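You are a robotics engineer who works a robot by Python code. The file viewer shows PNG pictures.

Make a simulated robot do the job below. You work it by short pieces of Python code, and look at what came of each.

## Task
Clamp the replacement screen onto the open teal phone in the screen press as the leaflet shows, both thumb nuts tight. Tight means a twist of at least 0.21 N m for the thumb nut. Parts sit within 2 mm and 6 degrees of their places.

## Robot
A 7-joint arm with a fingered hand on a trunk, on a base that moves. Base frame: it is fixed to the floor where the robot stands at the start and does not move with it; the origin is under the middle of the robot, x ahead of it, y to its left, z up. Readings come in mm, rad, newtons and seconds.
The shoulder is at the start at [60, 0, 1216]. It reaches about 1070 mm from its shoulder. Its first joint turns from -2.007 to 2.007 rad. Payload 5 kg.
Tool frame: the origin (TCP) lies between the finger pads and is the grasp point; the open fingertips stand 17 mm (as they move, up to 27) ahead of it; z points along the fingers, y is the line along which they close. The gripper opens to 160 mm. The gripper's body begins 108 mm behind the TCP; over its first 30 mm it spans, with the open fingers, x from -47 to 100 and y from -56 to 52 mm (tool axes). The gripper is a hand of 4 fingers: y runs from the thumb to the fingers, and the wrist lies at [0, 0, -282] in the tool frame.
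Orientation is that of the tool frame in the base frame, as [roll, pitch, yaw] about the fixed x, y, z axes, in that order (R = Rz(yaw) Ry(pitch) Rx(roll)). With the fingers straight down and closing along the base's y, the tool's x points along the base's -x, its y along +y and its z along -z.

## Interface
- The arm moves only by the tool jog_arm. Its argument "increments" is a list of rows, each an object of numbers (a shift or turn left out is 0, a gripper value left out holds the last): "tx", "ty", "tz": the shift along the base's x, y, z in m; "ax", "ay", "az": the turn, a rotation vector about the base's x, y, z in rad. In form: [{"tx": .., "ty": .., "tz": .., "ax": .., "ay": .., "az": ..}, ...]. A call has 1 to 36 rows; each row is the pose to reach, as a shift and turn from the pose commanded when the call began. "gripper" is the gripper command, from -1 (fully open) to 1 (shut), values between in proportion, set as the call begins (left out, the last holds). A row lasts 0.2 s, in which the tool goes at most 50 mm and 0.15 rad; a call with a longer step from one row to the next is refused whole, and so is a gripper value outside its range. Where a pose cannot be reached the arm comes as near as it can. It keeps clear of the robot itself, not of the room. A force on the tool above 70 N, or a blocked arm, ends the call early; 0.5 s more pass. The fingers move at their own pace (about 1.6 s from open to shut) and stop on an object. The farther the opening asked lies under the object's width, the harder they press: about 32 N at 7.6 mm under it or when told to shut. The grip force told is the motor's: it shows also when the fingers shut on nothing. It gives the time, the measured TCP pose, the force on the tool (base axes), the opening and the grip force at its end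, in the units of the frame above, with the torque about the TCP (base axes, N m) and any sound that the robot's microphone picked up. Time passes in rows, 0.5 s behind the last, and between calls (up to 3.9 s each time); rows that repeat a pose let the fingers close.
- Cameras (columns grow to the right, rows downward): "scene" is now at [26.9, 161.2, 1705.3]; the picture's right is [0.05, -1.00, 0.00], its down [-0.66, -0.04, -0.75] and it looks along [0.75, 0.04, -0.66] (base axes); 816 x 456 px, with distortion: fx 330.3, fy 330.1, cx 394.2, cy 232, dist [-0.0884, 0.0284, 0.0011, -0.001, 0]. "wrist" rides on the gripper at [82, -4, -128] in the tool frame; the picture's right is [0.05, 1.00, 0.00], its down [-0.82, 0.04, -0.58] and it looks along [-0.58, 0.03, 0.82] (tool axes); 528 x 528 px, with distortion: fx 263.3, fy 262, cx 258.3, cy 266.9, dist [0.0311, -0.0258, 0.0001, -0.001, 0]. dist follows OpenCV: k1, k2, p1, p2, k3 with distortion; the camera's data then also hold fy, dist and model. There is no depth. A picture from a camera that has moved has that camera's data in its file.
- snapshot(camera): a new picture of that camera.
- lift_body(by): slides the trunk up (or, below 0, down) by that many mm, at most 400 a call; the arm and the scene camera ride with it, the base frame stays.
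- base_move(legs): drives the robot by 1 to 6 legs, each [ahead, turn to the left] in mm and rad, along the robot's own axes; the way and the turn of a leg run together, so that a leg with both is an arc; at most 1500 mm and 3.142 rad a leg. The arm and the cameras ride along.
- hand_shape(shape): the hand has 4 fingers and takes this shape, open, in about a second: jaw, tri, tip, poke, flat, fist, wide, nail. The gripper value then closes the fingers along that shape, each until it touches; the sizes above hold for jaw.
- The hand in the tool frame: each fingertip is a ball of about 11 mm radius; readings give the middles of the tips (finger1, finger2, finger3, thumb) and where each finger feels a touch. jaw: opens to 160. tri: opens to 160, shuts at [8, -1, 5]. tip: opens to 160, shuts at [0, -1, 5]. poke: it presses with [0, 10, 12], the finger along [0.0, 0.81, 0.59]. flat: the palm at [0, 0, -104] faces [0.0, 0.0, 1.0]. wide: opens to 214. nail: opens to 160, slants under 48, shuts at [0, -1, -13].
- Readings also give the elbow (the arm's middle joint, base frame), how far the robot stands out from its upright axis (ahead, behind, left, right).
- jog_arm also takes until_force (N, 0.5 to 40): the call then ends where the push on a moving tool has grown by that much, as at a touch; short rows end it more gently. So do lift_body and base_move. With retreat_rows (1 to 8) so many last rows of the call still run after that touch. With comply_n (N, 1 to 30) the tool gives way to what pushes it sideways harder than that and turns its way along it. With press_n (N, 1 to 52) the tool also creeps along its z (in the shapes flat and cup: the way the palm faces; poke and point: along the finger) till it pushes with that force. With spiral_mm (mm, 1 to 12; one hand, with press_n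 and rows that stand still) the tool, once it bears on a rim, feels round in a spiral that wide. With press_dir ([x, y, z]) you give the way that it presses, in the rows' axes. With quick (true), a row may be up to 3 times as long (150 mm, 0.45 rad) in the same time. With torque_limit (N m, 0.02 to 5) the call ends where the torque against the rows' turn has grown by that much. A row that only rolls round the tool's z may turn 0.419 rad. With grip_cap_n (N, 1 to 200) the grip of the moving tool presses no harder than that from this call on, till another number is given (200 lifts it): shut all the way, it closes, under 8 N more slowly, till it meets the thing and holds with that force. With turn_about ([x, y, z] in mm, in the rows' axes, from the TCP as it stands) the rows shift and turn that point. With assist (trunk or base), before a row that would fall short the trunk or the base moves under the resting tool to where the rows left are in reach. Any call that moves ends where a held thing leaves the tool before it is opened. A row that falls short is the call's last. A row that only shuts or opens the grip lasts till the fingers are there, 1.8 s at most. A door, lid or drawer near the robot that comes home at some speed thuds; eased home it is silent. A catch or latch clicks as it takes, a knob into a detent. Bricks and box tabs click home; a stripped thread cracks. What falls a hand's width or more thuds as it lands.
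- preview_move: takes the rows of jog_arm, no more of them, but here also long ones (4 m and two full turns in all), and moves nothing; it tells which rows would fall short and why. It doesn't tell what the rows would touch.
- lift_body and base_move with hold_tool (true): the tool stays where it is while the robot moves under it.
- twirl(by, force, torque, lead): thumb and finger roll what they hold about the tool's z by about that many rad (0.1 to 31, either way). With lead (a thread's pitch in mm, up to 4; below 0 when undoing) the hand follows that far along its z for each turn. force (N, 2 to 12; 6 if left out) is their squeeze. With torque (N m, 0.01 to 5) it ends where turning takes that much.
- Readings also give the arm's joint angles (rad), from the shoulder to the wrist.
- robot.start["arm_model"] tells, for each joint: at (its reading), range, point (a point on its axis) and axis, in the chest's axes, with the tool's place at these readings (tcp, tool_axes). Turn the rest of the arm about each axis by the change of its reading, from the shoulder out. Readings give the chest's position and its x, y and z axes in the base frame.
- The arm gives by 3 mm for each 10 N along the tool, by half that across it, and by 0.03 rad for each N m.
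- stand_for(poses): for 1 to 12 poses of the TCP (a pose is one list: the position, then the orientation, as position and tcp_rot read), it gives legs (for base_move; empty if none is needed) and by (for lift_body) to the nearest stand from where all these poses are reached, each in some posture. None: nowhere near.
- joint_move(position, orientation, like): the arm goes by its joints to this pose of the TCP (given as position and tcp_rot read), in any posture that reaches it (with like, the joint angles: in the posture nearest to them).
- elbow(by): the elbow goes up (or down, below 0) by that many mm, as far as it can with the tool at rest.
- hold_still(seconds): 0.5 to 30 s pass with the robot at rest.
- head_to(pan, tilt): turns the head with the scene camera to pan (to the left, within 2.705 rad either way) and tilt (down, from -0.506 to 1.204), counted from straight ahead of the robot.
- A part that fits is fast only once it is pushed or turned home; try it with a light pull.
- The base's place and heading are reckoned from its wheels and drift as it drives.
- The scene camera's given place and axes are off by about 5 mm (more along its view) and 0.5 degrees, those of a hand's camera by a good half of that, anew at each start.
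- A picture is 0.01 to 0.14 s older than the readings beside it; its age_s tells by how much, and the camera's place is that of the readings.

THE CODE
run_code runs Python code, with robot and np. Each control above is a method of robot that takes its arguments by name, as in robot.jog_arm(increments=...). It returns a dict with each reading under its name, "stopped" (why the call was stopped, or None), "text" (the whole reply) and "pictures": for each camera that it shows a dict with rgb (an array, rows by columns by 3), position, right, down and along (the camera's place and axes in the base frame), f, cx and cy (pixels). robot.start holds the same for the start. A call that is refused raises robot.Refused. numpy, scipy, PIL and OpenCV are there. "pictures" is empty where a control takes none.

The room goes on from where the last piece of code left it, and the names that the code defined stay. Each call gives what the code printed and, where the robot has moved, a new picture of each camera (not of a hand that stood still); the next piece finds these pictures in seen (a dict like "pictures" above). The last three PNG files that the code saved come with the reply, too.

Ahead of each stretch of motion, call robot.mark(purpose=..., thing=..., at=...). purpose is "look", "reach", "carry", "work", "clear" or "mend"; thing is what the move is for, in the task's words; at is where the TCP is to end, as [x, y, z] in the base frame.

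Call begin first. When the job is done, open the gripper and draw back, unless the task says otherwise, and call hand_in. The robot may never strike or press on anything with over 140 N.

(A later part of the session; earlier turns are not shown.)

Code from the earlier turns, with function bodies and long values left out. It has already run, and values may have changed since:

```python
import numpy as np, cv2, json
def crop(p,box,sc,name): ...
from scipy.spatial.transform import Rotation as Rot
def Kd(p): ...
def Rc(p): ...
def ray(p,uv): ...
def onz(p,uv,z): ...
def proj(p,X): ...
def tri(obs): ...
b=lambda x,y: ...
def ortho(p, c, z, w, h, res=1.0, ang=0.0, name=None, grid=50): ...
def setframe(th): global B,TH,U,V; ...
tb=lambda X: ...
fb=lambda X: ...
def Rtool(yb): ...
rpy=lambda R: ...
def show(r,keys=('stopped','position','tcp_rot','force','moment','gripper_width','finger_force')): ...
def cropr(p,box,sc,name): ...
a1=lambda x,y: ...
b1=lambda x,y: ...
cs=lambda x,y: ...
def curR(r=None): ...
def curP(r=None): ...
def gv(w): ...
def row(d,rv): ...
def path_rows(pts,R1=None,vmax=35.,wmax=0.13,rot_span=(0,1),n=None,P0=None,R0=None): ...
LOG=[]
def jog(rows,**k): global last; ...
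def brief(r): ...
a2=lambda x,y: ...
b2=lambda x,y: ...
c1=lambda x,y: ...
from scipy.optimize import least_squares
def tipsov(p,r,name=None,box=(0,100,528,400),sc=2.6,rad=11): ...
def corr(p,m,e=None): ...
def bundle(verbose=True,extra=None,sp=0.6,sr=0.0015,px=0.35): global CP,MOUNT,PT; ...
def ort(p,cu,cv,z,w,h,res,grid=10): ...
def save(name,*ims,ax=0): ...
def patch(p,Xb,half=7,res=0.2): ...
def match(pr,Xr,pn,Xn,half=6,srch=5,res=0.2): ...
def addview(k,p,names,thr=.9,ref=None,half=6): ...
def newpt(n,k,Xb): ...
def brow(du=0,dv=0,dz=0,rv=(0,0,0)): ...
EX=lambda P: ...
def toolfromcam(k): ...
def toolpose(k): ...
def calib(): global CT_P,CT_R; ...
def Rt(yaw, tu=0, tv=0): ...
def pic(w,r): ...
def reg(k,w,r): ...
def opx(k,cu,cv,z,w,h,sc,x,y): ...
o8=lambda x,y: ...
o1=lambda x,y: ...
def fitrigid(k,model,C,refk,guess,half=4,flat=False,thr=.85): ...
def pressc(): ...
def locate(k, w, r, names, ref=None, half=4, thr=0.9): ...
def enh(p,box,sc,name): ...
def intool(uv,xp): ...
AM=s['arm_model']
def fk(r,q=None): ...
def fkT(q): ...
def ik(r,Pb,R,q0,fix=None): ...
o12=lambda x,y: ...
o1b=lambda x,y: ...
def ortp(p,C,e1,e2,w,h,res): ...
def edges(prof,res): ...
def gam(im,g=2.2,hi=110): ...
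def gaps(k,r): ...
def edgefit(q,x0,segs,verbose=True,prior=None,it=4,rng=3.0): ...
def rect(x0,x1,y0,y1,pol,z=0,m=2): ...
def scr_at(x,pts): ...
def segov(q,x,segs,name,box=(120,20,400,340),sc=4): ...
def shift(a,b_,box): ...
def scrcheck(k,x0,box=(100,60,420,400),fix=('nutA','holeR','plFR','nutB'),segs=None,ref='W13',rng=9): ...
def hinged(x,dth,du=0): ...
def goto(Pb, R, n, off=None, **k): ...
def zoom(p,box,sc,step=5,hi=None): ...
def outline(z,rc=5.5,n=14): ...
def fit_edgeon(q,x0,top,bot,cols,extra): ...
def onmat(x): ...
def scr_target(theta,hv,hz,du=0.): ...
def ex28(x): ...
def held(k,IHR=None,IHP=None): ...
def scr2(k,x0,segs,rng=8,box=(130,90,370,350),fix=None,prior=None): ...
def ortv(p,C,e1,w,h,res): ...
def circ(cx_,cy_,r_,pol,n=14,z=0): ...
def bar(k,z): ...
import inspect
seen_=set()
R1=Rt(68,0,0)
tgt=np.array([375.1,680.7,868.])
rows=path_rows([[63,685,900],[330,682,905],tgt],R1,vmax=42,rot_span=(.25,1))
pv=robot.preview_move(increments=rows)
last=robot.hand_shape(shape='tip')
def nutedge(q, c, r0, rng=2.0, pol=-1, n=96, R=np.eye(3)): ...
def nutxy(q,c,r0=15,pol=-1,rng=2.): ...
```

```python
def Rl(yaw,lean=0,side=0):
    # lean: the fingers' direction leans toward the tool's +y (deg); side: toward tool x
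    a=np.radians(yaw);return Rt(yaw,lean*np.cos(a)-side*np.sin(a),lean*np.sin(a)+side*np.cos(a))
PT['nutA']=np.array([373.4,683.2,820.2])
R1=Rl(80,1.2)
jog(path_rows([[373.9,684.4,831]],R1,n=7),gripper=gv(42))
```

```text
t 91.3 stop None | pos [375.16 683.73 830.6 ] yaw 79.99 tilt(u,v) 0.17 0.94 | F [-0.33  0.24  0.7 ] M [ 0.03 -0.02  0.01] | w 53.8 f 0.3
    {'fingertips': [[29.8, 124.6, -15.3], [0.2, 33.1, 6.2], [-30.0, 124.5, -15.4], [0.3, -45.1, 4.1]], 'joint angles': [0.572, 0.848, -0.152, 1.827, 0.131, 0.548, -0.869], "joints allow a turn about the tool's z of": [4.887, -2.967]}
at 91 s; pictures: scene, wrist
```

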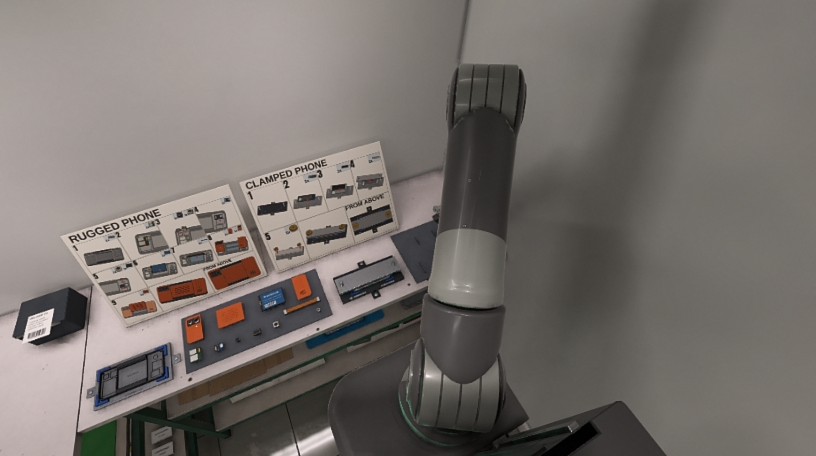

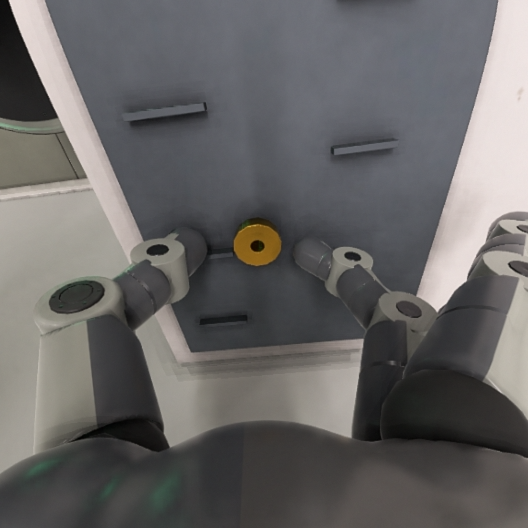

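```python
reg('W40',seen['wrist'],last)
def nut3d(k,c0,r0=14.78,R=np.eye(3),tilt=False):
    # centre of the nut's top face in 3D from its rim (known size)
    q=CP[k];c=np.array(c0,float);rv=np.zeros(3)
    for _ in range(4):
        Rm=Rot.from_rotvec(rv).as_matrix()@R
        E=nutedge(q,c,r0,2.,-1,R=Rm);E=E[(E[:,5]>0)&(E[:,2]>.45*np.median(E[:,2]))]
        D=np.array([tb(ray(q,uv)) for uv in E[:,3:5]]).reshape(-1,3);o_=tb(q['position'])
        def f(x):
            n=Rot.from_rotvec([x[3],x[4],0]).apply(R[:,2]);t=((x[:3]-o_)@n)/(D@n);X=o_+D*t[:,None]
            return np.r_[(np.linalg.norm(X-x[:3],axis=1)-r0)/.15,x[3:5]/(.1 if tilt else 1e-4)]
        o=least_squares(f,np.r_[c,rv[:2]],loss='soft_l1',x_scale=[1,1,1,.01,.01]);c=o.x[:3];rv=np.r_[o.x[3:5],0]
    return c,rv,len(E)
def intool(k,X):
    P,R=toolpose(k);return R.T@fb(X-P)
c,r_,E=nutxy(CP['W40'],PT['nutA']);print(c,r_,'in tool',intool('W40',c),toolpose('W40')[0])
c3,rv,n=nut3d('W40',c);print(c3,n,intool('W40',c3))
print(nut3d('W39',PT['nutA']),nut3d('W27',PT['nutB']))
save('a.png',tipsov(CP['W40'],last,None,(150,190,370,310),5,10))
```

```text
[373.93 683.59 820.2 ] 14.796130479803546 in tool [ 0.99 -0.46 10.48] [374.96 683.7  830.69]
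[281.92 704.76 960.9 ] 23 [  95.31    6.77 -130.09]
(array([ 304.12,  696.97, 1000.9 ]), array([-0.,  0.,  0.]), 25) (array([392.81, 753.21, 965.94]), array([0., 0., 0.]), 39)
at 91 s; pictures: a.png
```

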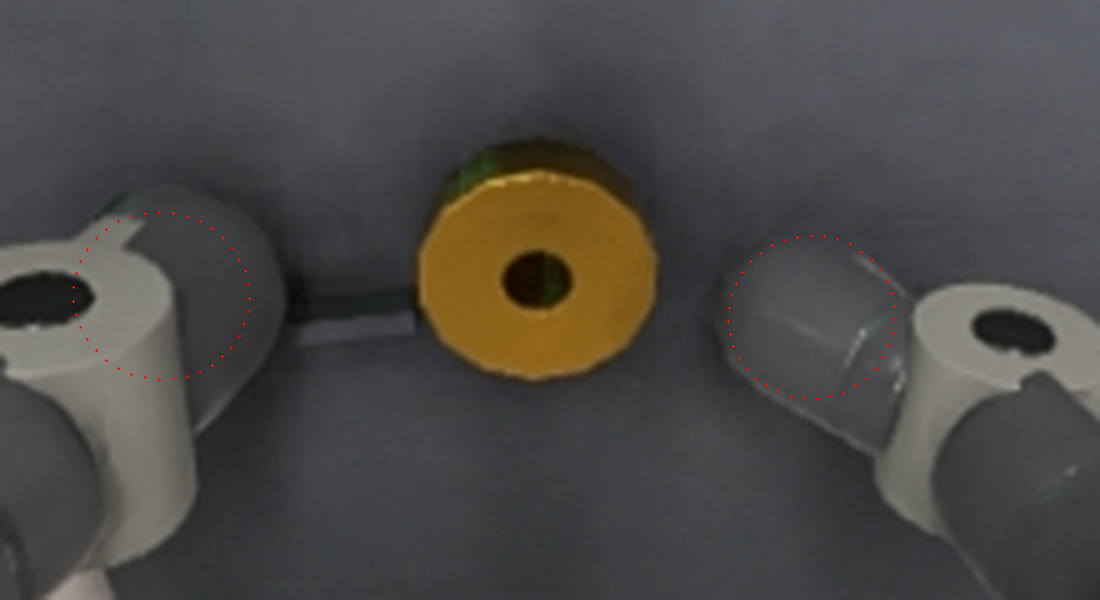

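```python
def nut3d(k,c0,r0=14.78,R=np.eye(3),tilt=False):
    q=CP[k];c=np.array(c0,float);rv=np.zeros(3)
    for _ in range(4):
        Rm=Rot.from_rotvec(rv).as_matrix()@R
        E=nutedge(q,c,r0,2.,-1,R=Rm);E=E[(E[:,5]>0)&(E[:,2]>.45*np.median(E[:,2]))]
        D=np.array([tb(ray(q,uv)[1]) for uv in E[:,3:5]]);o_=tb(q['position'])
        def f(x):
            n=Rot.from_rotvec([x[3],x[4],0]).apply(R[:,2]);t=((x[:3]-o_)@n)/(D@n);X=o_+D*t[:,None]
            return np.r_[(np.linalg.norm(X-x[:3],axis=1)-r0)/.15,x[3:5]/(.1 if tilt else 1e-4)]
        o=least_squares(f,np.r_[c,rv[:2]],loss='soft_l1',x_scale=[1,1,1,.01,.01]);c=o.x[:3];rv=np.r_[o.x[3:5],0]
    return c,rv,len(E)
print(nut3d('W40',c),nut3d('W40',c,tilt=True))
jog([brow(-.7,.3,-2.5),brow(-1,.4,-4.5),brow(-1,.4,-5.5),brow(-1,.4,-6.5),brow(-1,.4,-7.5),brow(-1,.4,-8.3)],until_force=2)
```

```text
(array([373.77, 683.59, 820.47]), array([-0., -0.,  0.]), 96) (array([373.99, 683.57, 820.08]), array([-0.  , -0.01,  0.  ]), 96)
t 93.3 stop stopped in row 6: the force on the tool changed by as much as was asked; the commanded pose now lies on the row's line, as far along as the tool got | pos [374.19 685.32 823.9 ] yaw 80.10 tilt(u,v) 0.16 0.94 | F [-0.12 -0.82 -0.2 ] M [-0.02 -0.04  0.01] | w 42.3 f 0.0
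    {'fingertips': [[30.5, 123.9, -15.2], [0.5, 31.0, 6.8], [-30.2, 124.2, -15.2], [0.1, -33.9, 3.7]], 'touch': [None, None, None, [-0.4, -38.5, 19.0]], 'joint angles': [0.572, 0.86, -0.148, 1.824, 0.134, 0.538, -0.867], "joints allow a turn about the tool's z of": [4.887, -2.967], 'stopped in row 6': "the force on the tool changed by as much as was asked; the commanded pose now lies on the row's line, as far along as the tool got"}
at 93 s; pictures: scene, wrist
```

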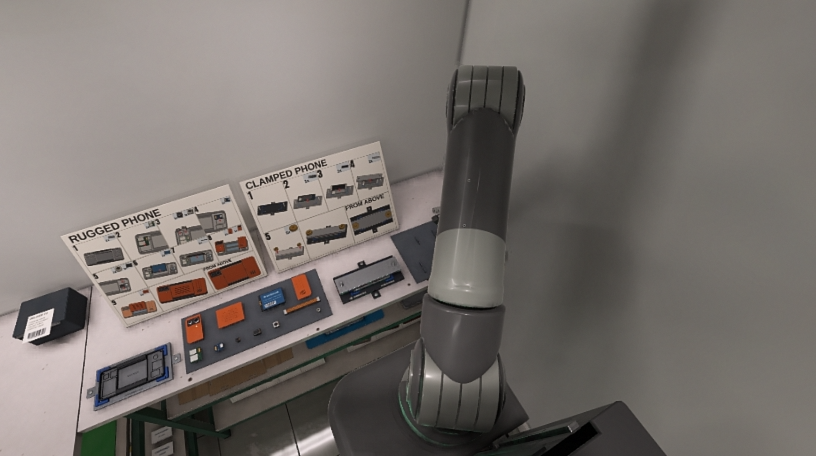

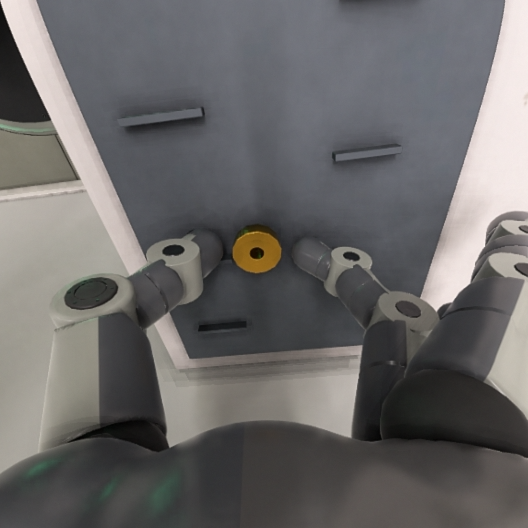

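```python
reg('W41',seen['wrist'],last);c,rv,n=nut3d('W41',[373.8,683.6,820.3]);print(c,intool('W41',c))
jog([brow(0,0,0)]*2,gripper=gv(14),grip_cap_n=10)
```

```text
[374.22 684.52 819.8 ] [-0.46 -0.69  4.36]
t 94.8 stop None | pos [374.19 685.32 823.6 ] yaw 80.10 tilt(u,v) 0.16 0.94 | F [-0.01 -0.54 -0.1 ] M [-0.    0.04 -0.01] | w 24.7 f 10.0
    {'mean force': [-0.4, 0.18, 0.55], 'fingertips': [[30.3, 104.1, 0.5], [-0.1, 20.6, 6.3], [-30.3, 104.8, -0.7], [-0.2, -25.4, 3.7]], 'touch': [None, [-0.2, 13.2, 5.5], None, [-0.4, -15.2, 4.1]], 'joint angles': [0.572, 0.86, -0.148, 1.824, 0.134, 0.538, -0.867], "joints allow a turn about the tool's z of": [4.887, -2.967]}
at 95 s; pictures: scene, wrist
```

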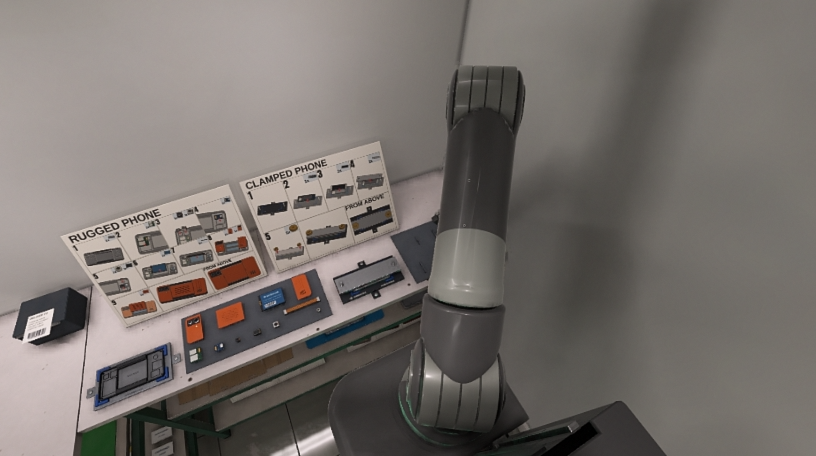

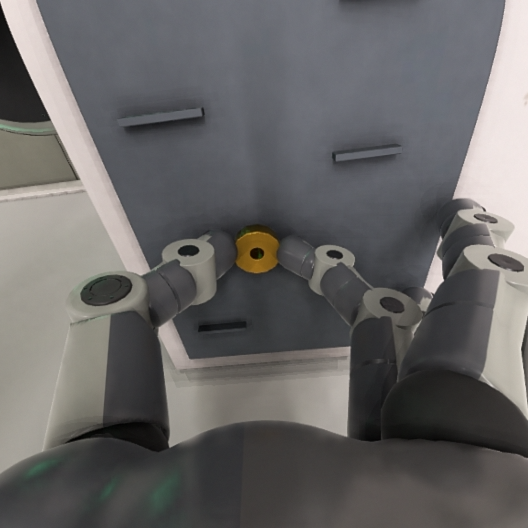

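```python
reg('W42',seen['wrist'],last);c,rv,n=nut3d('W42',[374.2,684.5,820.0]);print(c,intool('W42',c),n)
P=tb(curP())
robot.mark(purpose='carry',thing='thumb nut',at=list(map(float,fb([146.5,685,865]))))
R1=Rl(84,1.0)
rows=[brow(0,0,3),brow(0,0,9),brow(0,0,17)]
rows+=path_rows([P+[0,0,75],[200,685,903],[146.6,685.8,896]],R1,n=13,P0=curP())[1:]
print([np.round(tb([r_['tx'],r_['ty'],r_['tz']])*1e3).tolist() for r_ in rows])
```

```text
[374.44 684.53 819.43] [-0.66 -0.64  4.45] 77
[[0.0, 0.0, 3.0], [0.0, 0.0, 9.0], [0.0, 0.0, 17.0], [0.0, -0.0, 20.0], [-2.0, -0.0, 44.0], [-19.0, -0.0, 65.0], [-46.0, -0.0, 73.0], [-74.0, -0.0, 77.0], [-101.0, -0.0, 78.0], [-129.0, -0.0, 78.0], [-157.0, -0.0, 78.0], [-185.0, -0.0, 77.0], [-209.0, 0.0, 75.0], [-223.0, 0.0, 73.0], [-228.0, 0.0, 72.0]]
at 95 s; pictures: none, as the robot has not moved
```

```python
rows=[brow(0,0,3),brow(0,0,10)]+path_rows([P+[0,0,75],[200,685,903],[146.6,685.8,896]],R1,n=13)[1:]
jog(rows)
```

```text
t 98.1 stop None | pos [144.92 684.09 896.6 ] yaw 83.66 tilt(u,v) 0.40 0.97 | F [ 1.09 -0.77 -0.6 ] M [ 0.05 -0.    0.02] | w 24.7 f 9.4
    {'fingertips': [[30.2, 94.8, 3.9], [-0.1, 20.6, 6.3], [-30.2, 94.1, 4.6], [1.4, -24.2, 3.8]], 'touch': [None, [-0.2, 13.8, 6.0], None, [0.3, -14.7, 4.2]], 'joint angles': [0.098, 0.552, -0.178, 2.203, 0.127, 0.447, -0.468], "joints allow a turn about the tool's z of": [4.712, -3.491]}
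at 98 s; pictures: scene, wrist
```

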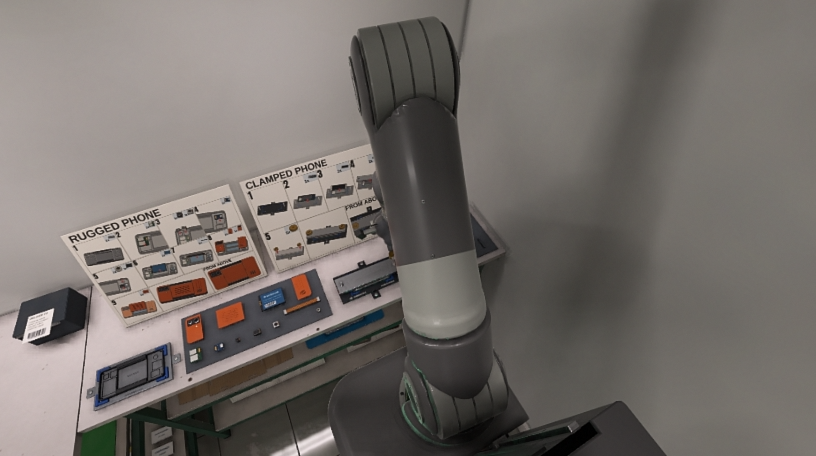

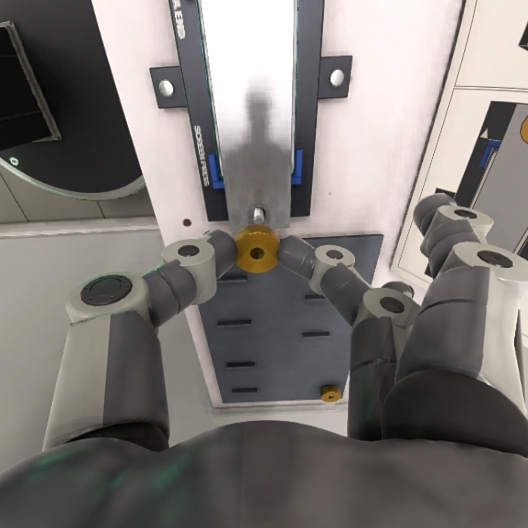

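```python
locate('W43',seen['wrist'],last,['prFR','prBR','stain','boltF','matBL','ptxt','nutB'],None,thr=.85)
P,R=toolpose('W43');g=P+tb(R@np.array([-.6,-.6,4.4]))
c,rv,n=nut3d('W43',g);print(c,intool('W43',c),n)
c2,rv2,n=nut3d('W43',g,tilt=True);print(c2,np.degrees(rv2),intool('W43',c2),n)
im=zoom(CP['W43'],(215,190,300,285),11)
def dots(im,q,X,box,sc,col=(255,0,0)):
    for uv in proj(q,fb(np.array(X))): cv2.circle(im,(int((uv[0]+.5-box[0])*sc),int((uv[1]+.5-box[1])*sc)),1,col,-1)
def ring(c,r,R=np.eye(3),n=48):
    a=np.linspace(0,2*np.pi,n,endpoint=False);return np.array(c)+(np.c_[r*np.cos(a),r*np.sin(a),0*a])@R.T
box=(215,190,300,285);q=CP['W43']
dots(im,q,ring(PT['studR'],3),box,11);dots(im,q,ring(PT['studR']*[1,1,0]+[0,0,829.6],4),box,11,(0,255,0))
dots(im,q,ring(c,14.8,n=90),box,11);dots(im,q,ring(c,4.2),box,11);dots(im,q,ring(c-[0,0,15],14.8,n=90),box,11,(0,0,255))
save('a.png',im)
```

```text
W43 ['prFR', 'prBR', 'stain', 'matBL'] shift [ 0.38 -0.14  0.29] rms 0.25 TCP [145.15 683.47 897.18] read [144.92 684.09 896.6 ]
[145.61 682.87 892.88] [-0.5  -0.62  4.29] 67
[146.47 682.91 891.52] [-0.82 -1.26  0.  ] [-1.34 -0.51  5.66] 68
at 98 s; pictures: a.png
```

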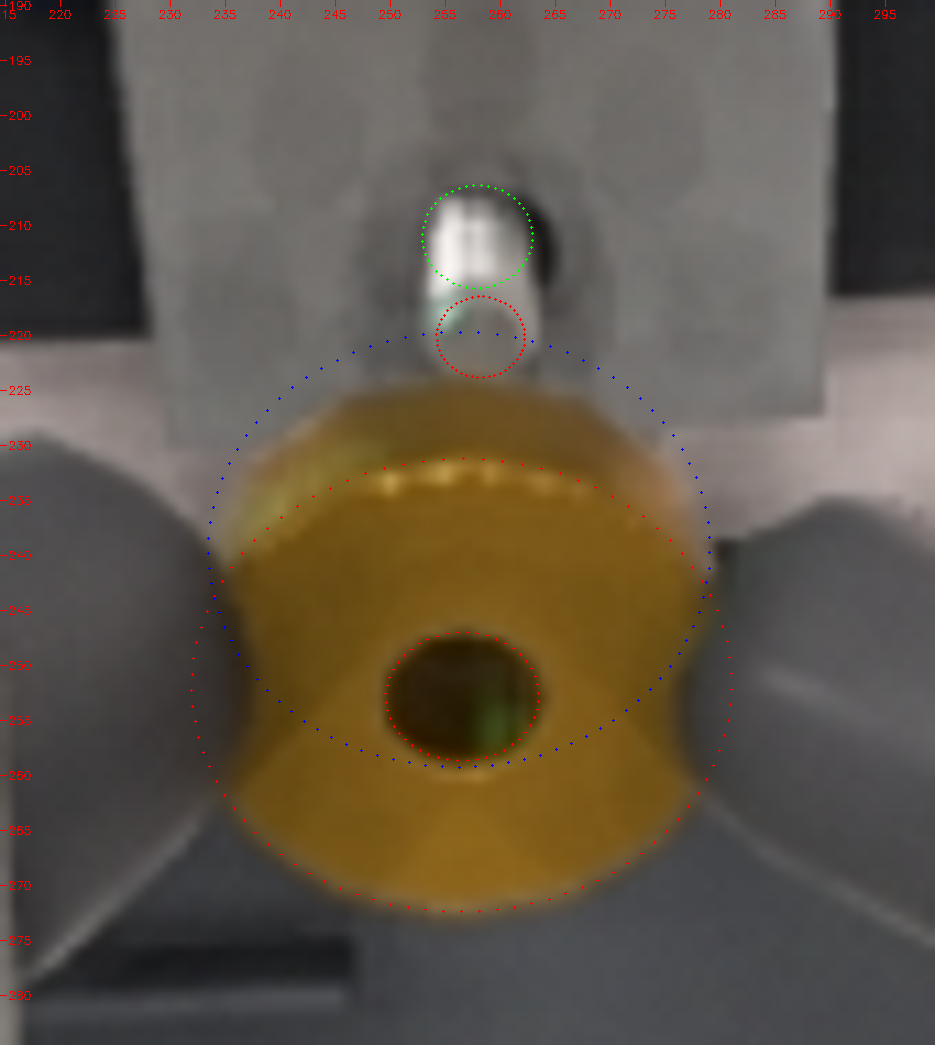

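```python
save('b.png',zoom(CP['W42'],(225,215,290,280),8),zoom(CP['W43'],(225,215,290,280),8),ax=1)
jog([brow(.5,.9,-6),brow(.95,1.7,-16),brow(.95,1.7,-24),brow(.95,1.7,-28),brow(.95,1.7,-28.5)])
```

```text
t 99.6 stop None | pos [146.67 685.97 868.  ] yaw 83.66 tilt(u,v) 0.40 0.97 | F [-0.8 -0.1 -1.2] M [ 0.02 -0.01 -0.04] | w 24.7 f 10.2
    {'fingertips': [[30.2, 94.8, 3.9], [-0.1, 20.6, 6.3], [-30.2, 94.1, 4.6], [1.4, -24.2, 3.8]], 'touch': [None, [0.8, 13.1, 6.1], None, [-0.7, -13.1, 3.6]], 'joint angles': [0.127, 0.625, -0.147, 2.183, 0.162, 0.384, -0.471], "joints allow a turn about the tool's z of": [4.538, -3.491]}
at 100 s; pictures: scene, wrist, b.png
```

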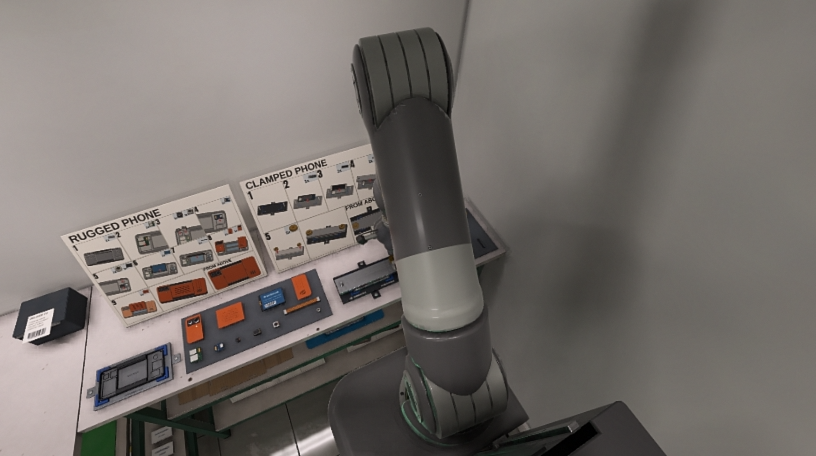

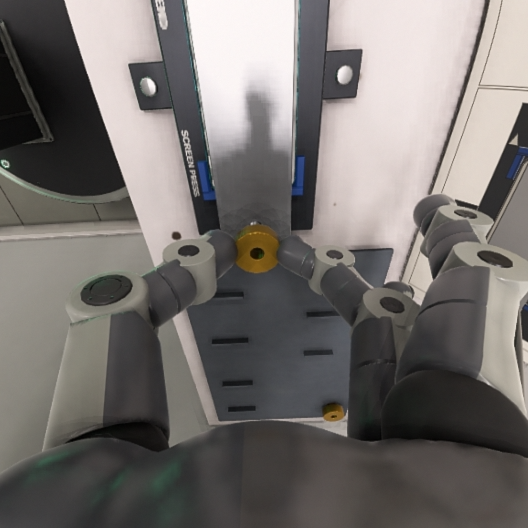

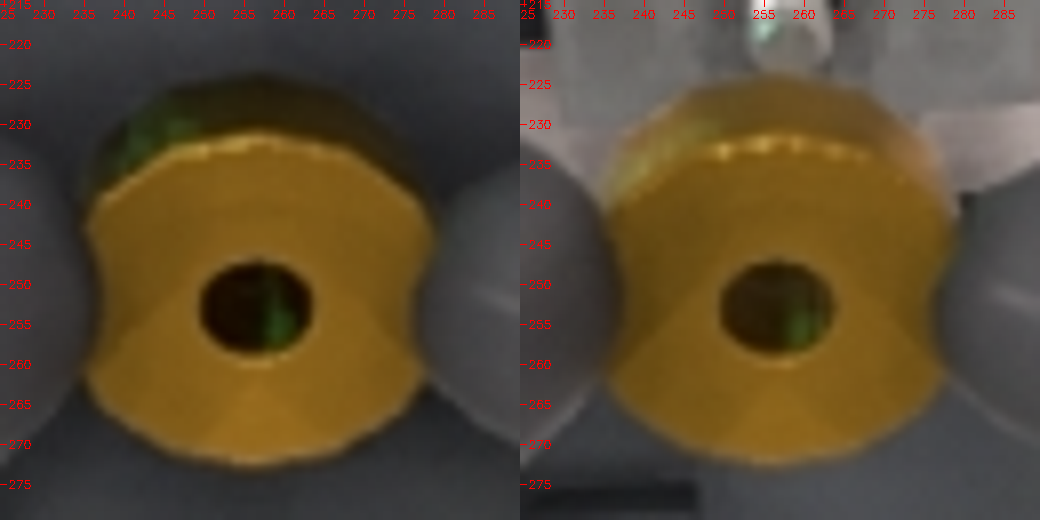

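```python
locate('W44',seen['wrist'],last,['prFR','prBR','stain','boltF','matBL','ptxt','nutB'],None,thr=.85)
P,R=toolpose('W44');c=P+tb(R@np.array([-.55,-.62,4.3]));print('nut',c, 'off',PT['studR']-c)
c_,rv,n=nut3d('W44',c);print(c_,intool('W44',c_))
box=(215,205,300,285);q=CP['W44'];im=zoom(q,box,11)
dots(im,q,ring(PT['studR']*[1,1,0]+[0,0,829.6],4),box,11,(0,255,0))
dots(im,q,ring(c,4.2),box,11)
save('a.png',im)
```

```text
W44 ['prFR', 'prBR', 'stain', 'matBL'] shift [0.09 0.28 0.68] rms 0.2 TCP [146.94 686.25 868.94] read [146.67 685.97 868.  ]
nut [147.45 685.65 864.63] off [ -0.92  -1.09 -18.49]
[147.77 685.72 864.16] [-0.86 -0.53  4.78]
at 100 s; pictures: a.png
```

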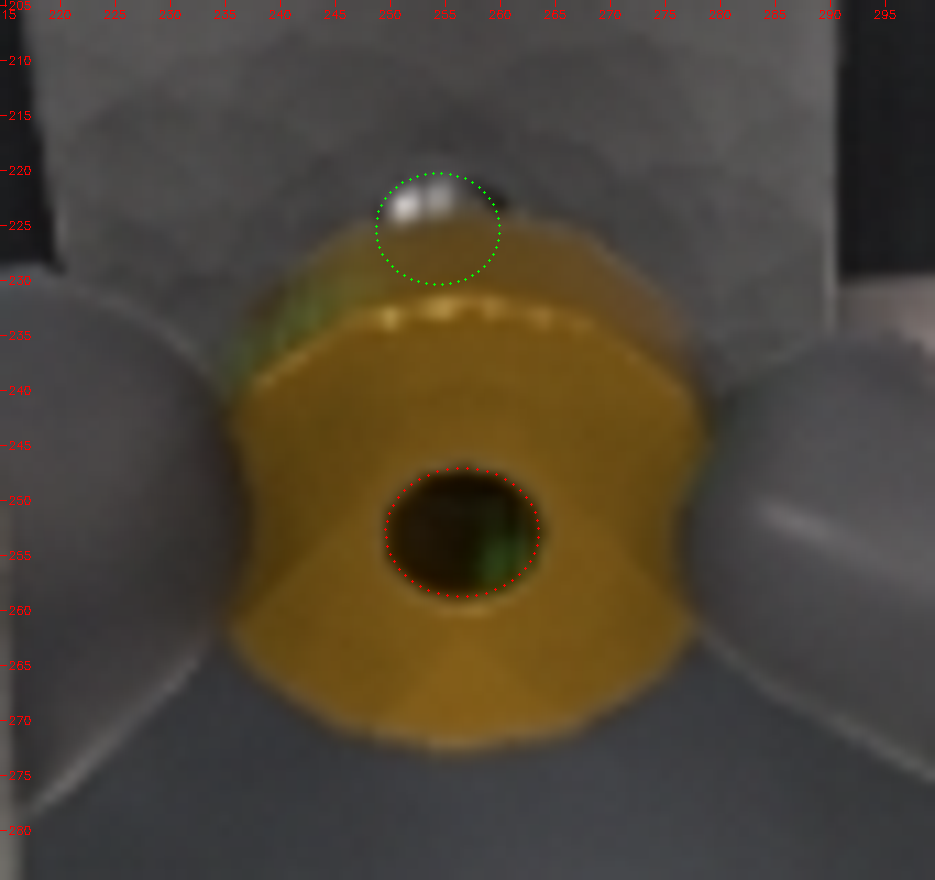

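```python
d=(-.9,-1.0)
jog([brow(d[0],d[1],-.7),brow(d[0],d[1],-1.7)]+[brow(d[0],d[1],-z_) for z_ in (3,4.3,5.6,7,8.5,10,11.5,13,14.5)],until_force=2.5)
```

```text
t 102.5 stop stopped in row 11: the force on the tool changed by as much as was asked; the commanded pose now lies on the row's line, as far along as the tool got | pos [145.46 685.92 852.5 ] yaw 83.77 tilt(u,v) 0.39 0.91 | F [ 1.94  0.5  -2.2 ] M [ 0.05 -0.03 -0.03] | w 24.5 f 8.8
    {'fingertips': [[30.2, 94.8, 3.9], [-0.1, 20.6, 6.3], [-30.2, 94.1, 4.6], [1.4, -24.2, 3.8]], 'touch': [None, [0.0, 13.4, 5.3], None, [0.4, -14.4, 4.2]], 'joint angles': [0.141, 0.658, -0.131, 2.18, 0.18, 0.344, -0.468], "joints allow a turn about the tool's z of": [4.538, -3.665], 'stopped in row 11': "the force on the tool changed by as much as was asked; the commanded pose now lies on the row's line, as far along as the tool got"}
at 103 s; pictures: scene, wrist
```

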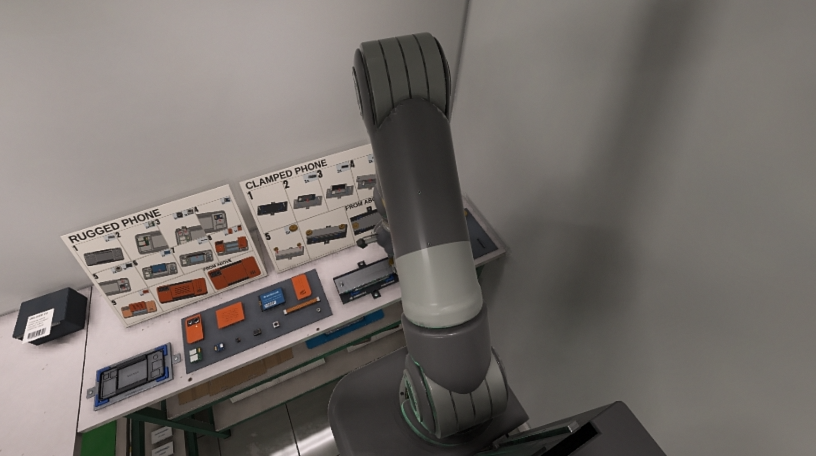

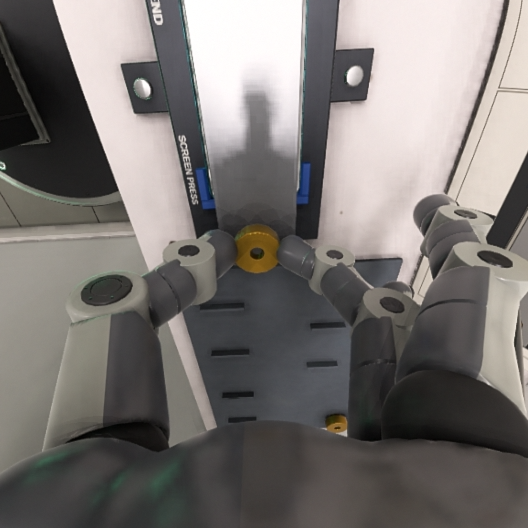

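```python
locate('W45',seen['wrist'],last,['prFR','prBR','stain','boltF','matBL','ptxt','nutB'],None,thr=.85)
P,R=toolpose('W45');c=P+tb(R@np.array([-.55,-.62,4.3]));print('nut',c, 'off',PT['studR']-c)
c_,rv,n=nut3d('W45',c);print(c_,intool('W45',c_))
box=(215,205,300,285);q=CP['W45'];im=zoom(q,box,11)
dots(im,q,ring(PT['studR'],3),box,11,(0,255,0))
dots(im,q,ring(c,4.2),box,11);dots(im,q,ring(c,14.8,n=90),box,11)
save('a.png',im)
```

```text
W45 ['prBR', 'matBL'] shift [ 1.24 -0.53  0.62] rms 0.52 TCP [146.76 685.18 853.87] read [145.46 685.92 852.5 ]
nut [147.27 684.58 849.56] off [-0.74 -0.01 -3.41]
[147.57 684.63 849.13] [-0.83 -0.55  4.73]
at 103 s; pictures: a.png
```

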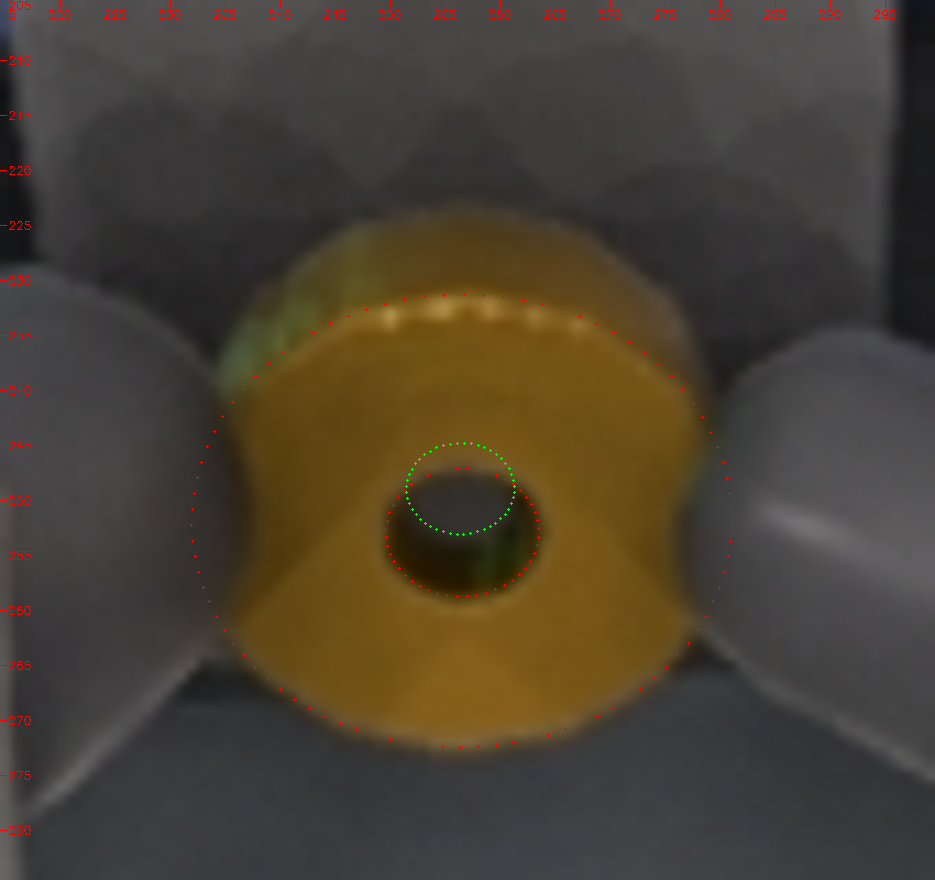

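```python
last=robot.hold_still(seconds=0.6);LOG.append(last);brief(last);print(last['text'])
```

```text
t 103.1 stop None | pos [145.46 685.92 852.5 ] yaw 83.77 tilt(u,v) 0.39 0.91 | F [ 0.75  0.23 -2.2 ] M [ 0.02 -0.02  0.02] | w 24.5 f 10.0
    {'mean force': [0.53, -1.35, -2.22], 'fingertips': [[30.2, 94.8, 3.9], [-0.1, 20.6, 6.3], [-30.2, 94.1, 4.6], [1.4, -24.2, 3.8]], 'touch': [None, [-1.1, 13.3, 6.4], None, [0.6, -14.2, 4.6]], 'joint angles': [0.141, 0.658, -0.131, 2.182, 0.18, 0.344, -0.468]}
time_s: 103.1
position: [689.6, 126.9, 852.5]
tcp_rot: [3.125, 0.005, 1.853]
force: [0.5, -0.6, -2.2]
mean force: [0.53, -1.35, -2.22]
moment: [-0.01, -0.03, 0.02]
gripper_width: 24.5
finger_force: 10.0
shape: tip
fingertips: [[30.2, 94.8, 3.9], [-0.1, 20.6, 6.3], [-30.2, 94.1, 4.6], [1.4, -24.2, 3.8]]
touch: [-, [-1.1, 13.3, 6.4], -, [0.6, -14.2, 4.6]]
joint angles: [0.141, 0.658, -0.131, 2.182, 0.18, 0.344, -0.468]
elbow: [524.7, 133.3, 1498.8]
trunk travel left (down, up): [-824.0, 166.0]
robot x, y, heading: [208.7, 42.6, 0.396]
stands out: [585.0, 302.0, 345.0, 345.0]
chest position: [209.8, 44.1, 1215.0]
chest axes: [[0.9211, 0.3893, -0.0001], [-0.3893, 0.9211, 0.0001], [0.0002, 0.0, 1.0]]
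head pan, tilt: [-0.449, 0.92]
at 103 s; pictures: scene, wrist
```

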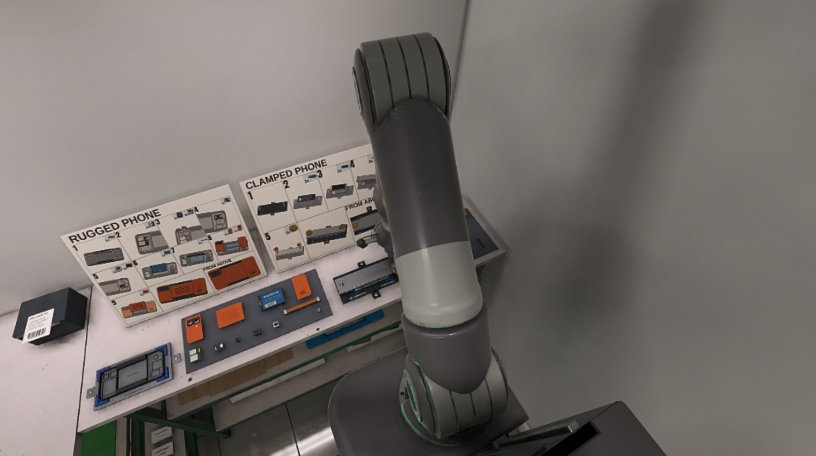

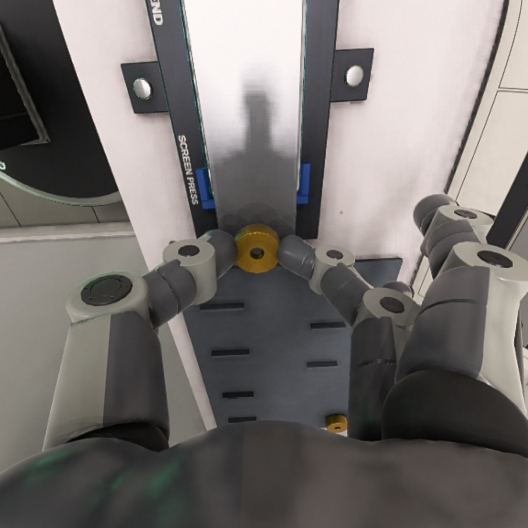

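```python
robot.mark(purpose='work',thing='thumb nut',at=list(map(float,curP()-[0,0,3.5])))
last=robot.twirl(by=6.3,force=6,torque=0.08,lead=1.25);LOG.append(last);brief(last);print(last['text'])
```

```text
t 122.3 stop None | pos [145.49 683.64 854.9 ] yaw -97.28 tilt(u,v) 0.38 1.14 | F [0.86 0.51 0.6 ] M [0.   0.01 0.  ] | w 34.4 f 0.1
    {'mean force': [0.2, 0.28, 0.13], 'fingertips': [[30.1, 121.3, -11.5], [0.2, 27.7, 5.8], [-30.1, 122.7, -12.6], [0.1, -29.7, 3.5]], 'joint angles': [-0.459, 0.876, -0.81, 2.185, 1.037, 0.731, 1.817], 'fingers rolled': 6.301, 'strokes': 3}
time_s: 122.3
position: [687.5, 126.0, 854.9]
tcp_rot: [-3.121, -0.004, -1.307]
force: [0.8, -0.6, 0.6]
mean force: [0.2, 0.28, 0.13]
moment: [0.01, 0.0, 0.0]
gripper_width: 34.4
finger_force: 0.1
shape: tip
fingertips: [[30.1, 121.3, -11.5], [0.2, 27.7, 5.8], [-30.1, 122.7, -12.6], [0.1, -29.7, 3.5]]
joint angles: [-0.459, 0.876, -0.81, 2.185, 1.037, 0.731, 1.817]
elbow: [491.4, 287.7, 1441.9]
trunk travel left (down, up): [-824.0, 166.0]
robot x, y, heading: [208.7, 42.6, 0.396]
stands out: [557.0, 302.0, 345.0, 345.0]
chest position: [209.6, 43.9, 1214.9]
chest axes: [[0.9211, 0.3892, -0.0001], [-0.3892, 0.9211, -0.0001], [0.0, 0.0001, 1.0]]
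head pan, tilt: [-0.449, 0.92]
fingers rolled: 6.301
strokes: 3
at 122 s; pictures: scene, wrist
```

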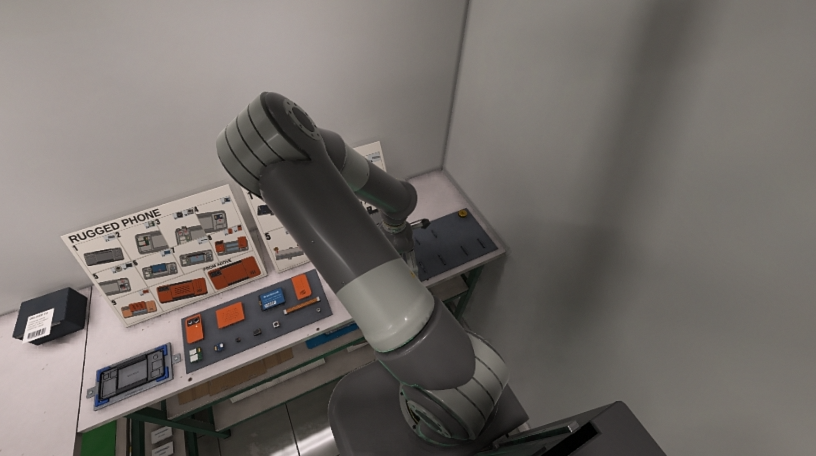

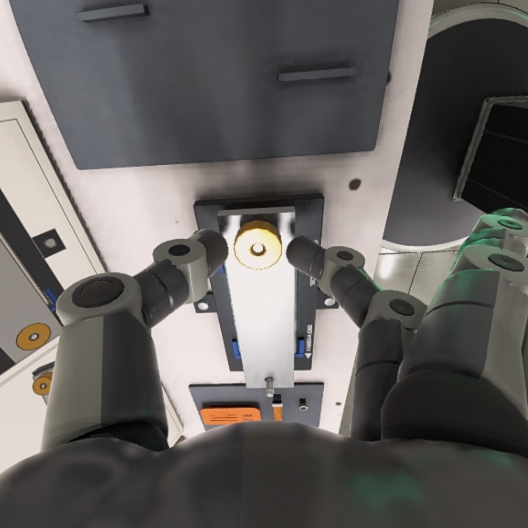

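```python
reg('W46',seen['wrist'],last);q=CP['W46']
print(toolpose('W46')[0])
box=(190,185,330,300);im=zoom(q,box,7)
dots(im,q,ring(PT['studR'],3),box,7,(0,255,0))
for n in ('prFR','prBR','stain'): dots(im,q,ring(PT[n],1,n=12),box,7)
c_,rv,n=nut3d('W46',[146.6,684.6,848]);print(c_,n,intool('W46',c_))
dots(im,q,ring(c_,14.8,n=90),box,7)
save('a.png',im)
save('b.png',zoom(q,(200,300,340,420),7))
```

```text
[145.13 683.69 854.72]
[142.45 684.29 842.02] 70 [-2.78  0.01 12.7 ]
at 122 s; pictures: a.png, b.png
```

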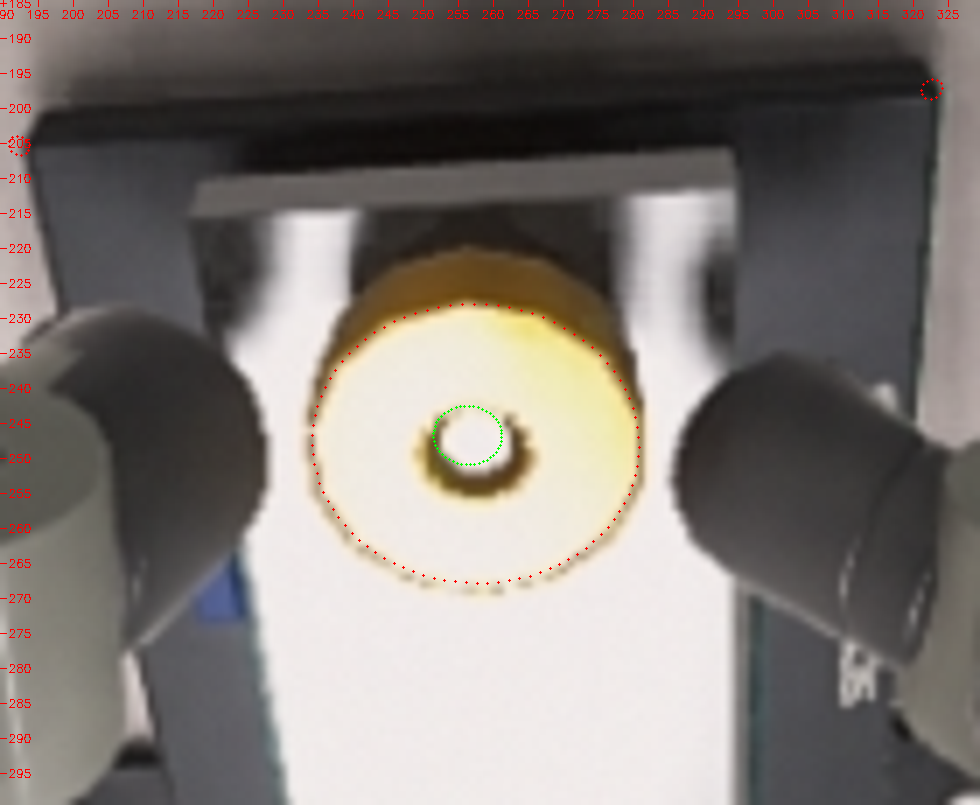

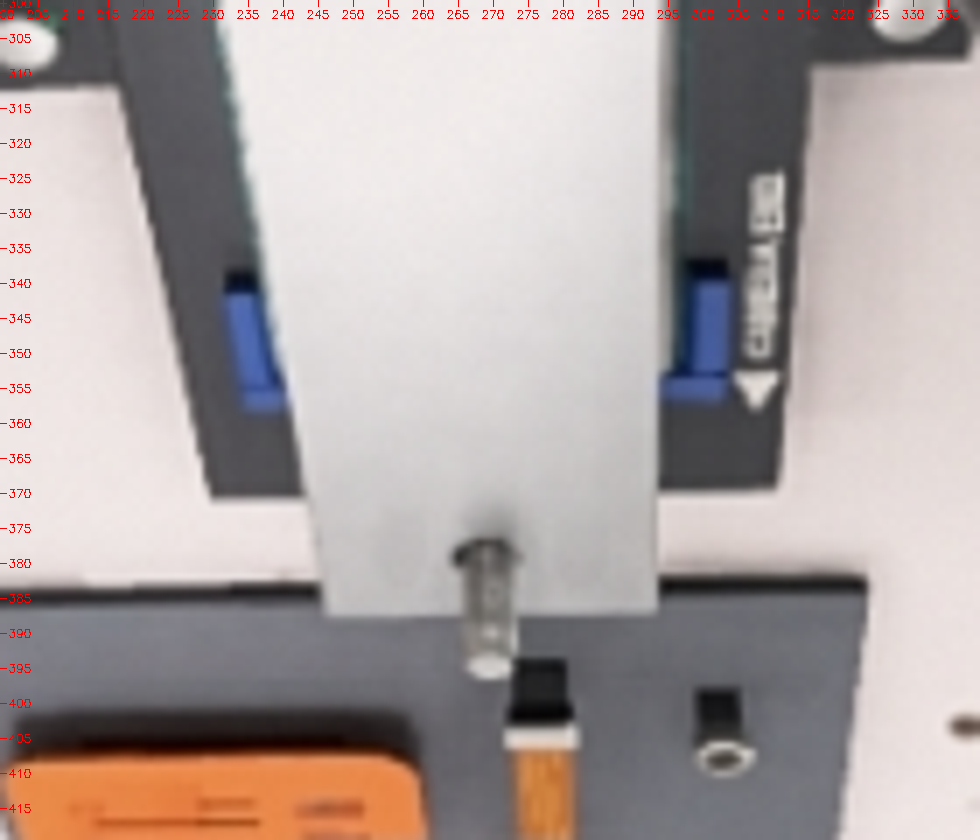

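```python
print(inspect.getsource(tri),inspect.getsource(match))
print(np.round(AM['range'],2).tolist())
save('a.png',np.concatenate([zoom(CP['W43'],(408,20,528,220),4,20),zoom(CP['W45'],(408,20,528,220),4,20)],1))
```

```text
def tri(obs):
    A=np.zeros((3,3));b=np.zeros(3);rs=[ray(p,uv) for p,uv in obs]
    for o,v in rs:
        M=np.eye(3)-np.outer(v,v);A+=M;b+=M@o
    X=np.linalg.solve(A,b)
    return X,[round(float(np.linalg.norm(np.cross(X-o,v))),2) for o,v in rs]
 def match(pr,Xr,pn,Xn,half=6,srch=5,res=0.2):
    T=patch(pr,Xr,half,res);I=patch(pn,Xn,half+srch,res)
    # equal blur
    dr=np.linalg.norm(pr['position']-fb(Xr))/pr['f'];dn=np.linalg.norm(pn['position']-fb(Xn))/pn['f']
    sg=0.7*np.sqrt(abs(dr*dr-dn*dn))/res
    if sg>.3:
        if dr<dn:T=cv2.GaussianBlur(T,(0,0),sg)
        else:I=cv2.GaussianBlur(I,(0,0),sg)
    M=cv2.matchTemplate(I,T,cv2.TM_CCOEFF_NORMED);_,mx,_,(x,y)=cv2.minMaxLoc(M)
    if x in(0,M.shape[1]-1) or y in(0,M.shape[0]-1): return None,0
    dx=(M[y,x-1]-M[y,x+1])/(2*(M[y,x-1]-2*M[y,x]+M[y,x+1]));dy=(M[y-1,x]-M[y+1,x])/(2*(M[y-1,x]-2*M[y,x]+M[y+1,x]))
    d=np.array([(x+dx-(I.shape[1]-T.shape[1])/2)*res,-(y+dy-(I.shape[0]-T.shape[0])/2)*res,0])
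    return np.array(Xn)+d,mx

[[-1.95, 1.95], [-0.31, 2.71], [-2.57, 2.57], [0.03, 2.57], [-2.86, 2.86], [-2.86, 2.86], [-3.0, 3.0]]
at 122 s; pictures: a.png
```

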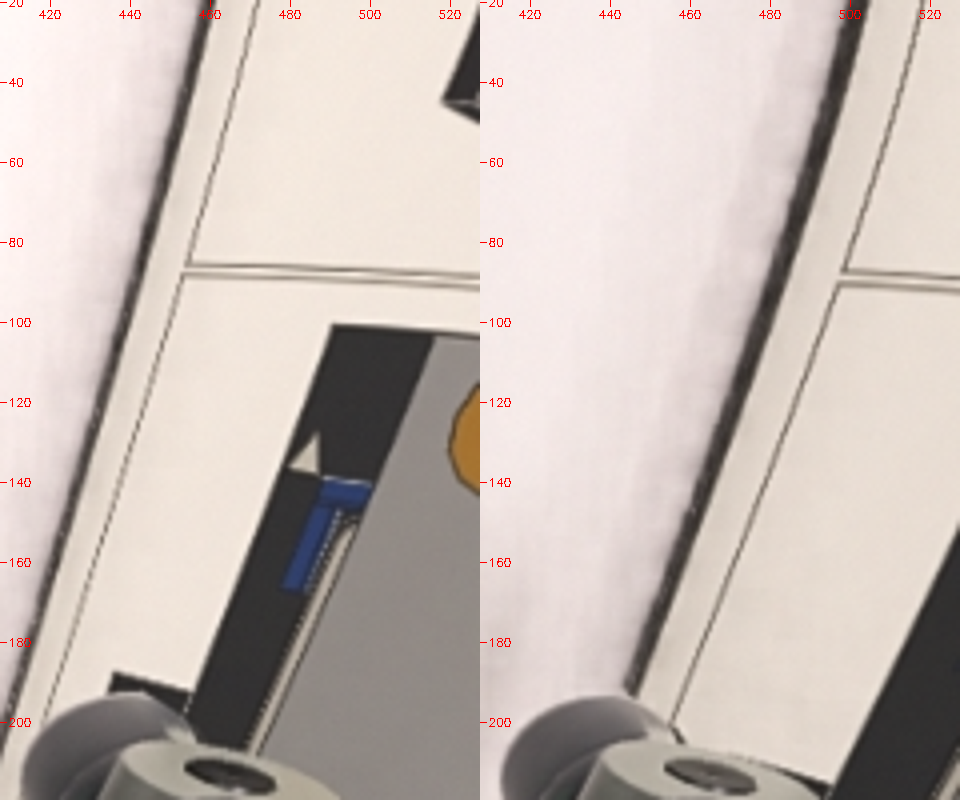

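```python
X,e=tri([(CP['W43'],(453,87.5)),(CP['W45'],(497,90.3))]);print(tb(X),e)
S=seen['scene']
import copy
S=dict(S)
try:
    b=tb(onz(S,(297.5-27,272),803));print('foot left',b)
except Exception as ex: print(ex)
for top,bot in [((239.5,180),(277.5,272))]:
    b=tb(onz(S,bot,803));o,d=ray(S,top);o=tb(o);d=tb(d);t=(b[0]-o[0])/d[0];T=o+t*d;print(b,T,np.degrees(np.arctan2(T[1]-b[1],T[2]-b[2])))
for pxs in [(442,170),(507,252)]: print(tb(onz(S,pxs,803)))
```

```text
[ 74.03 823.2  810.48] [0.29, 0.29]
foot left [-212.72  849.52  803.  ]
[-192.55  840.2   803.  ] [-192.55 1003.8  1054.81] 33.01166210956117
[ 504.79 1025.37  803.  ]
[499.7  596.98 803.  ]
at 122 s; pictures: none, as the robot has not moved
```

```python
def yaw_of(r=None):
    y=tb(curR(r)[:,1]);return np.degrees(np.arctan2(y[1],y[0]))
def roll_rows(dyaw,shift=(0,0,0),tilt=None,step=.4,lead=0):
    """turn about the vertical by dyaw (deg, + = anticlockwise from above); shift and tilt are made in the first rows"""
    R0=curR();A=np.radians(dyaw);sg=np.sign(A)
    Rf=np.eye(3)
    if tilt is not None:
        z=R0[:,2];zt=fb(np.array([np.radians(tilt[0]),np.radians(tilt[1]),-1.]));zt/=np.linalg.norm(zt);Rf=Rot.from_rotvec(np.cross(z,zt)).as_matrix()
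    ang=[.06,.19];rest=abs(A)-.19-.1
    n=int(np.ceil(rest/step));ang+=list(.19+rest*np.arange(1,n+1)/n)+[abs(A)]
    rows=[]
    for i,a in enumerate(ang):
        f=min(1,(i+1)/2);Rm=Rot.from_rotvec([0,0,sg*a])*Rot.from_rotvec(Rot.from_matrix(Rf).as_rotvec()*f)
        rv=Rm.as_rotvec()
        if a>np.pi: n_=np.linalg.norm(rv);rv=rv/n_*(n_-2*np.pi)
        rows.append(row(fb(np.array(shift)*f+[0,0,lead*sg*a/(2*np.pi)]),rv))
    return rows
P=tb(curP())
rows=roll_rows(140-yaw_of(),np.array([146.2,684.8,851.3])-P,(0,0))
print(len(rows),robot.preview_move(increments=rows)['text'][:400])
try: jog(rows,gripper=gv(42))
except robot.Refused as ex: print('refused',ex)
```

```text
13 every row is in reach
fingertips at the last pose, as now bent (base frame): [[698.0, 252.0, 862.0], [698.0, 153.0, 844.0], [755.0, 235.0, 863.0], [680.0, 98.0, 846.0]]
t 125.3 stop None | pos [146.91 685.76 850.5 ] yaw 140.20 tilt(u,v) 0.30 0.13 | F [-0.3  -0.74 -0.4 ] M [ 0.04  0.04 -0.01] | w 41.7 f 0.0
    {'fingertips': [[30.1, 121.3, -11.5], [0.0, 31.7, 5.8], [-30.4, 122.8, -13.1], [-0.4, -34.4, 4.0]], 'joint angles': [0.339, 0.668, 0.087, 2.164, -0.281, 0.365, -1.051], "joints allow a turn about the tool's z of": [5.585, -2.618]}
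at 125 s; pictures: scene, wrist
```

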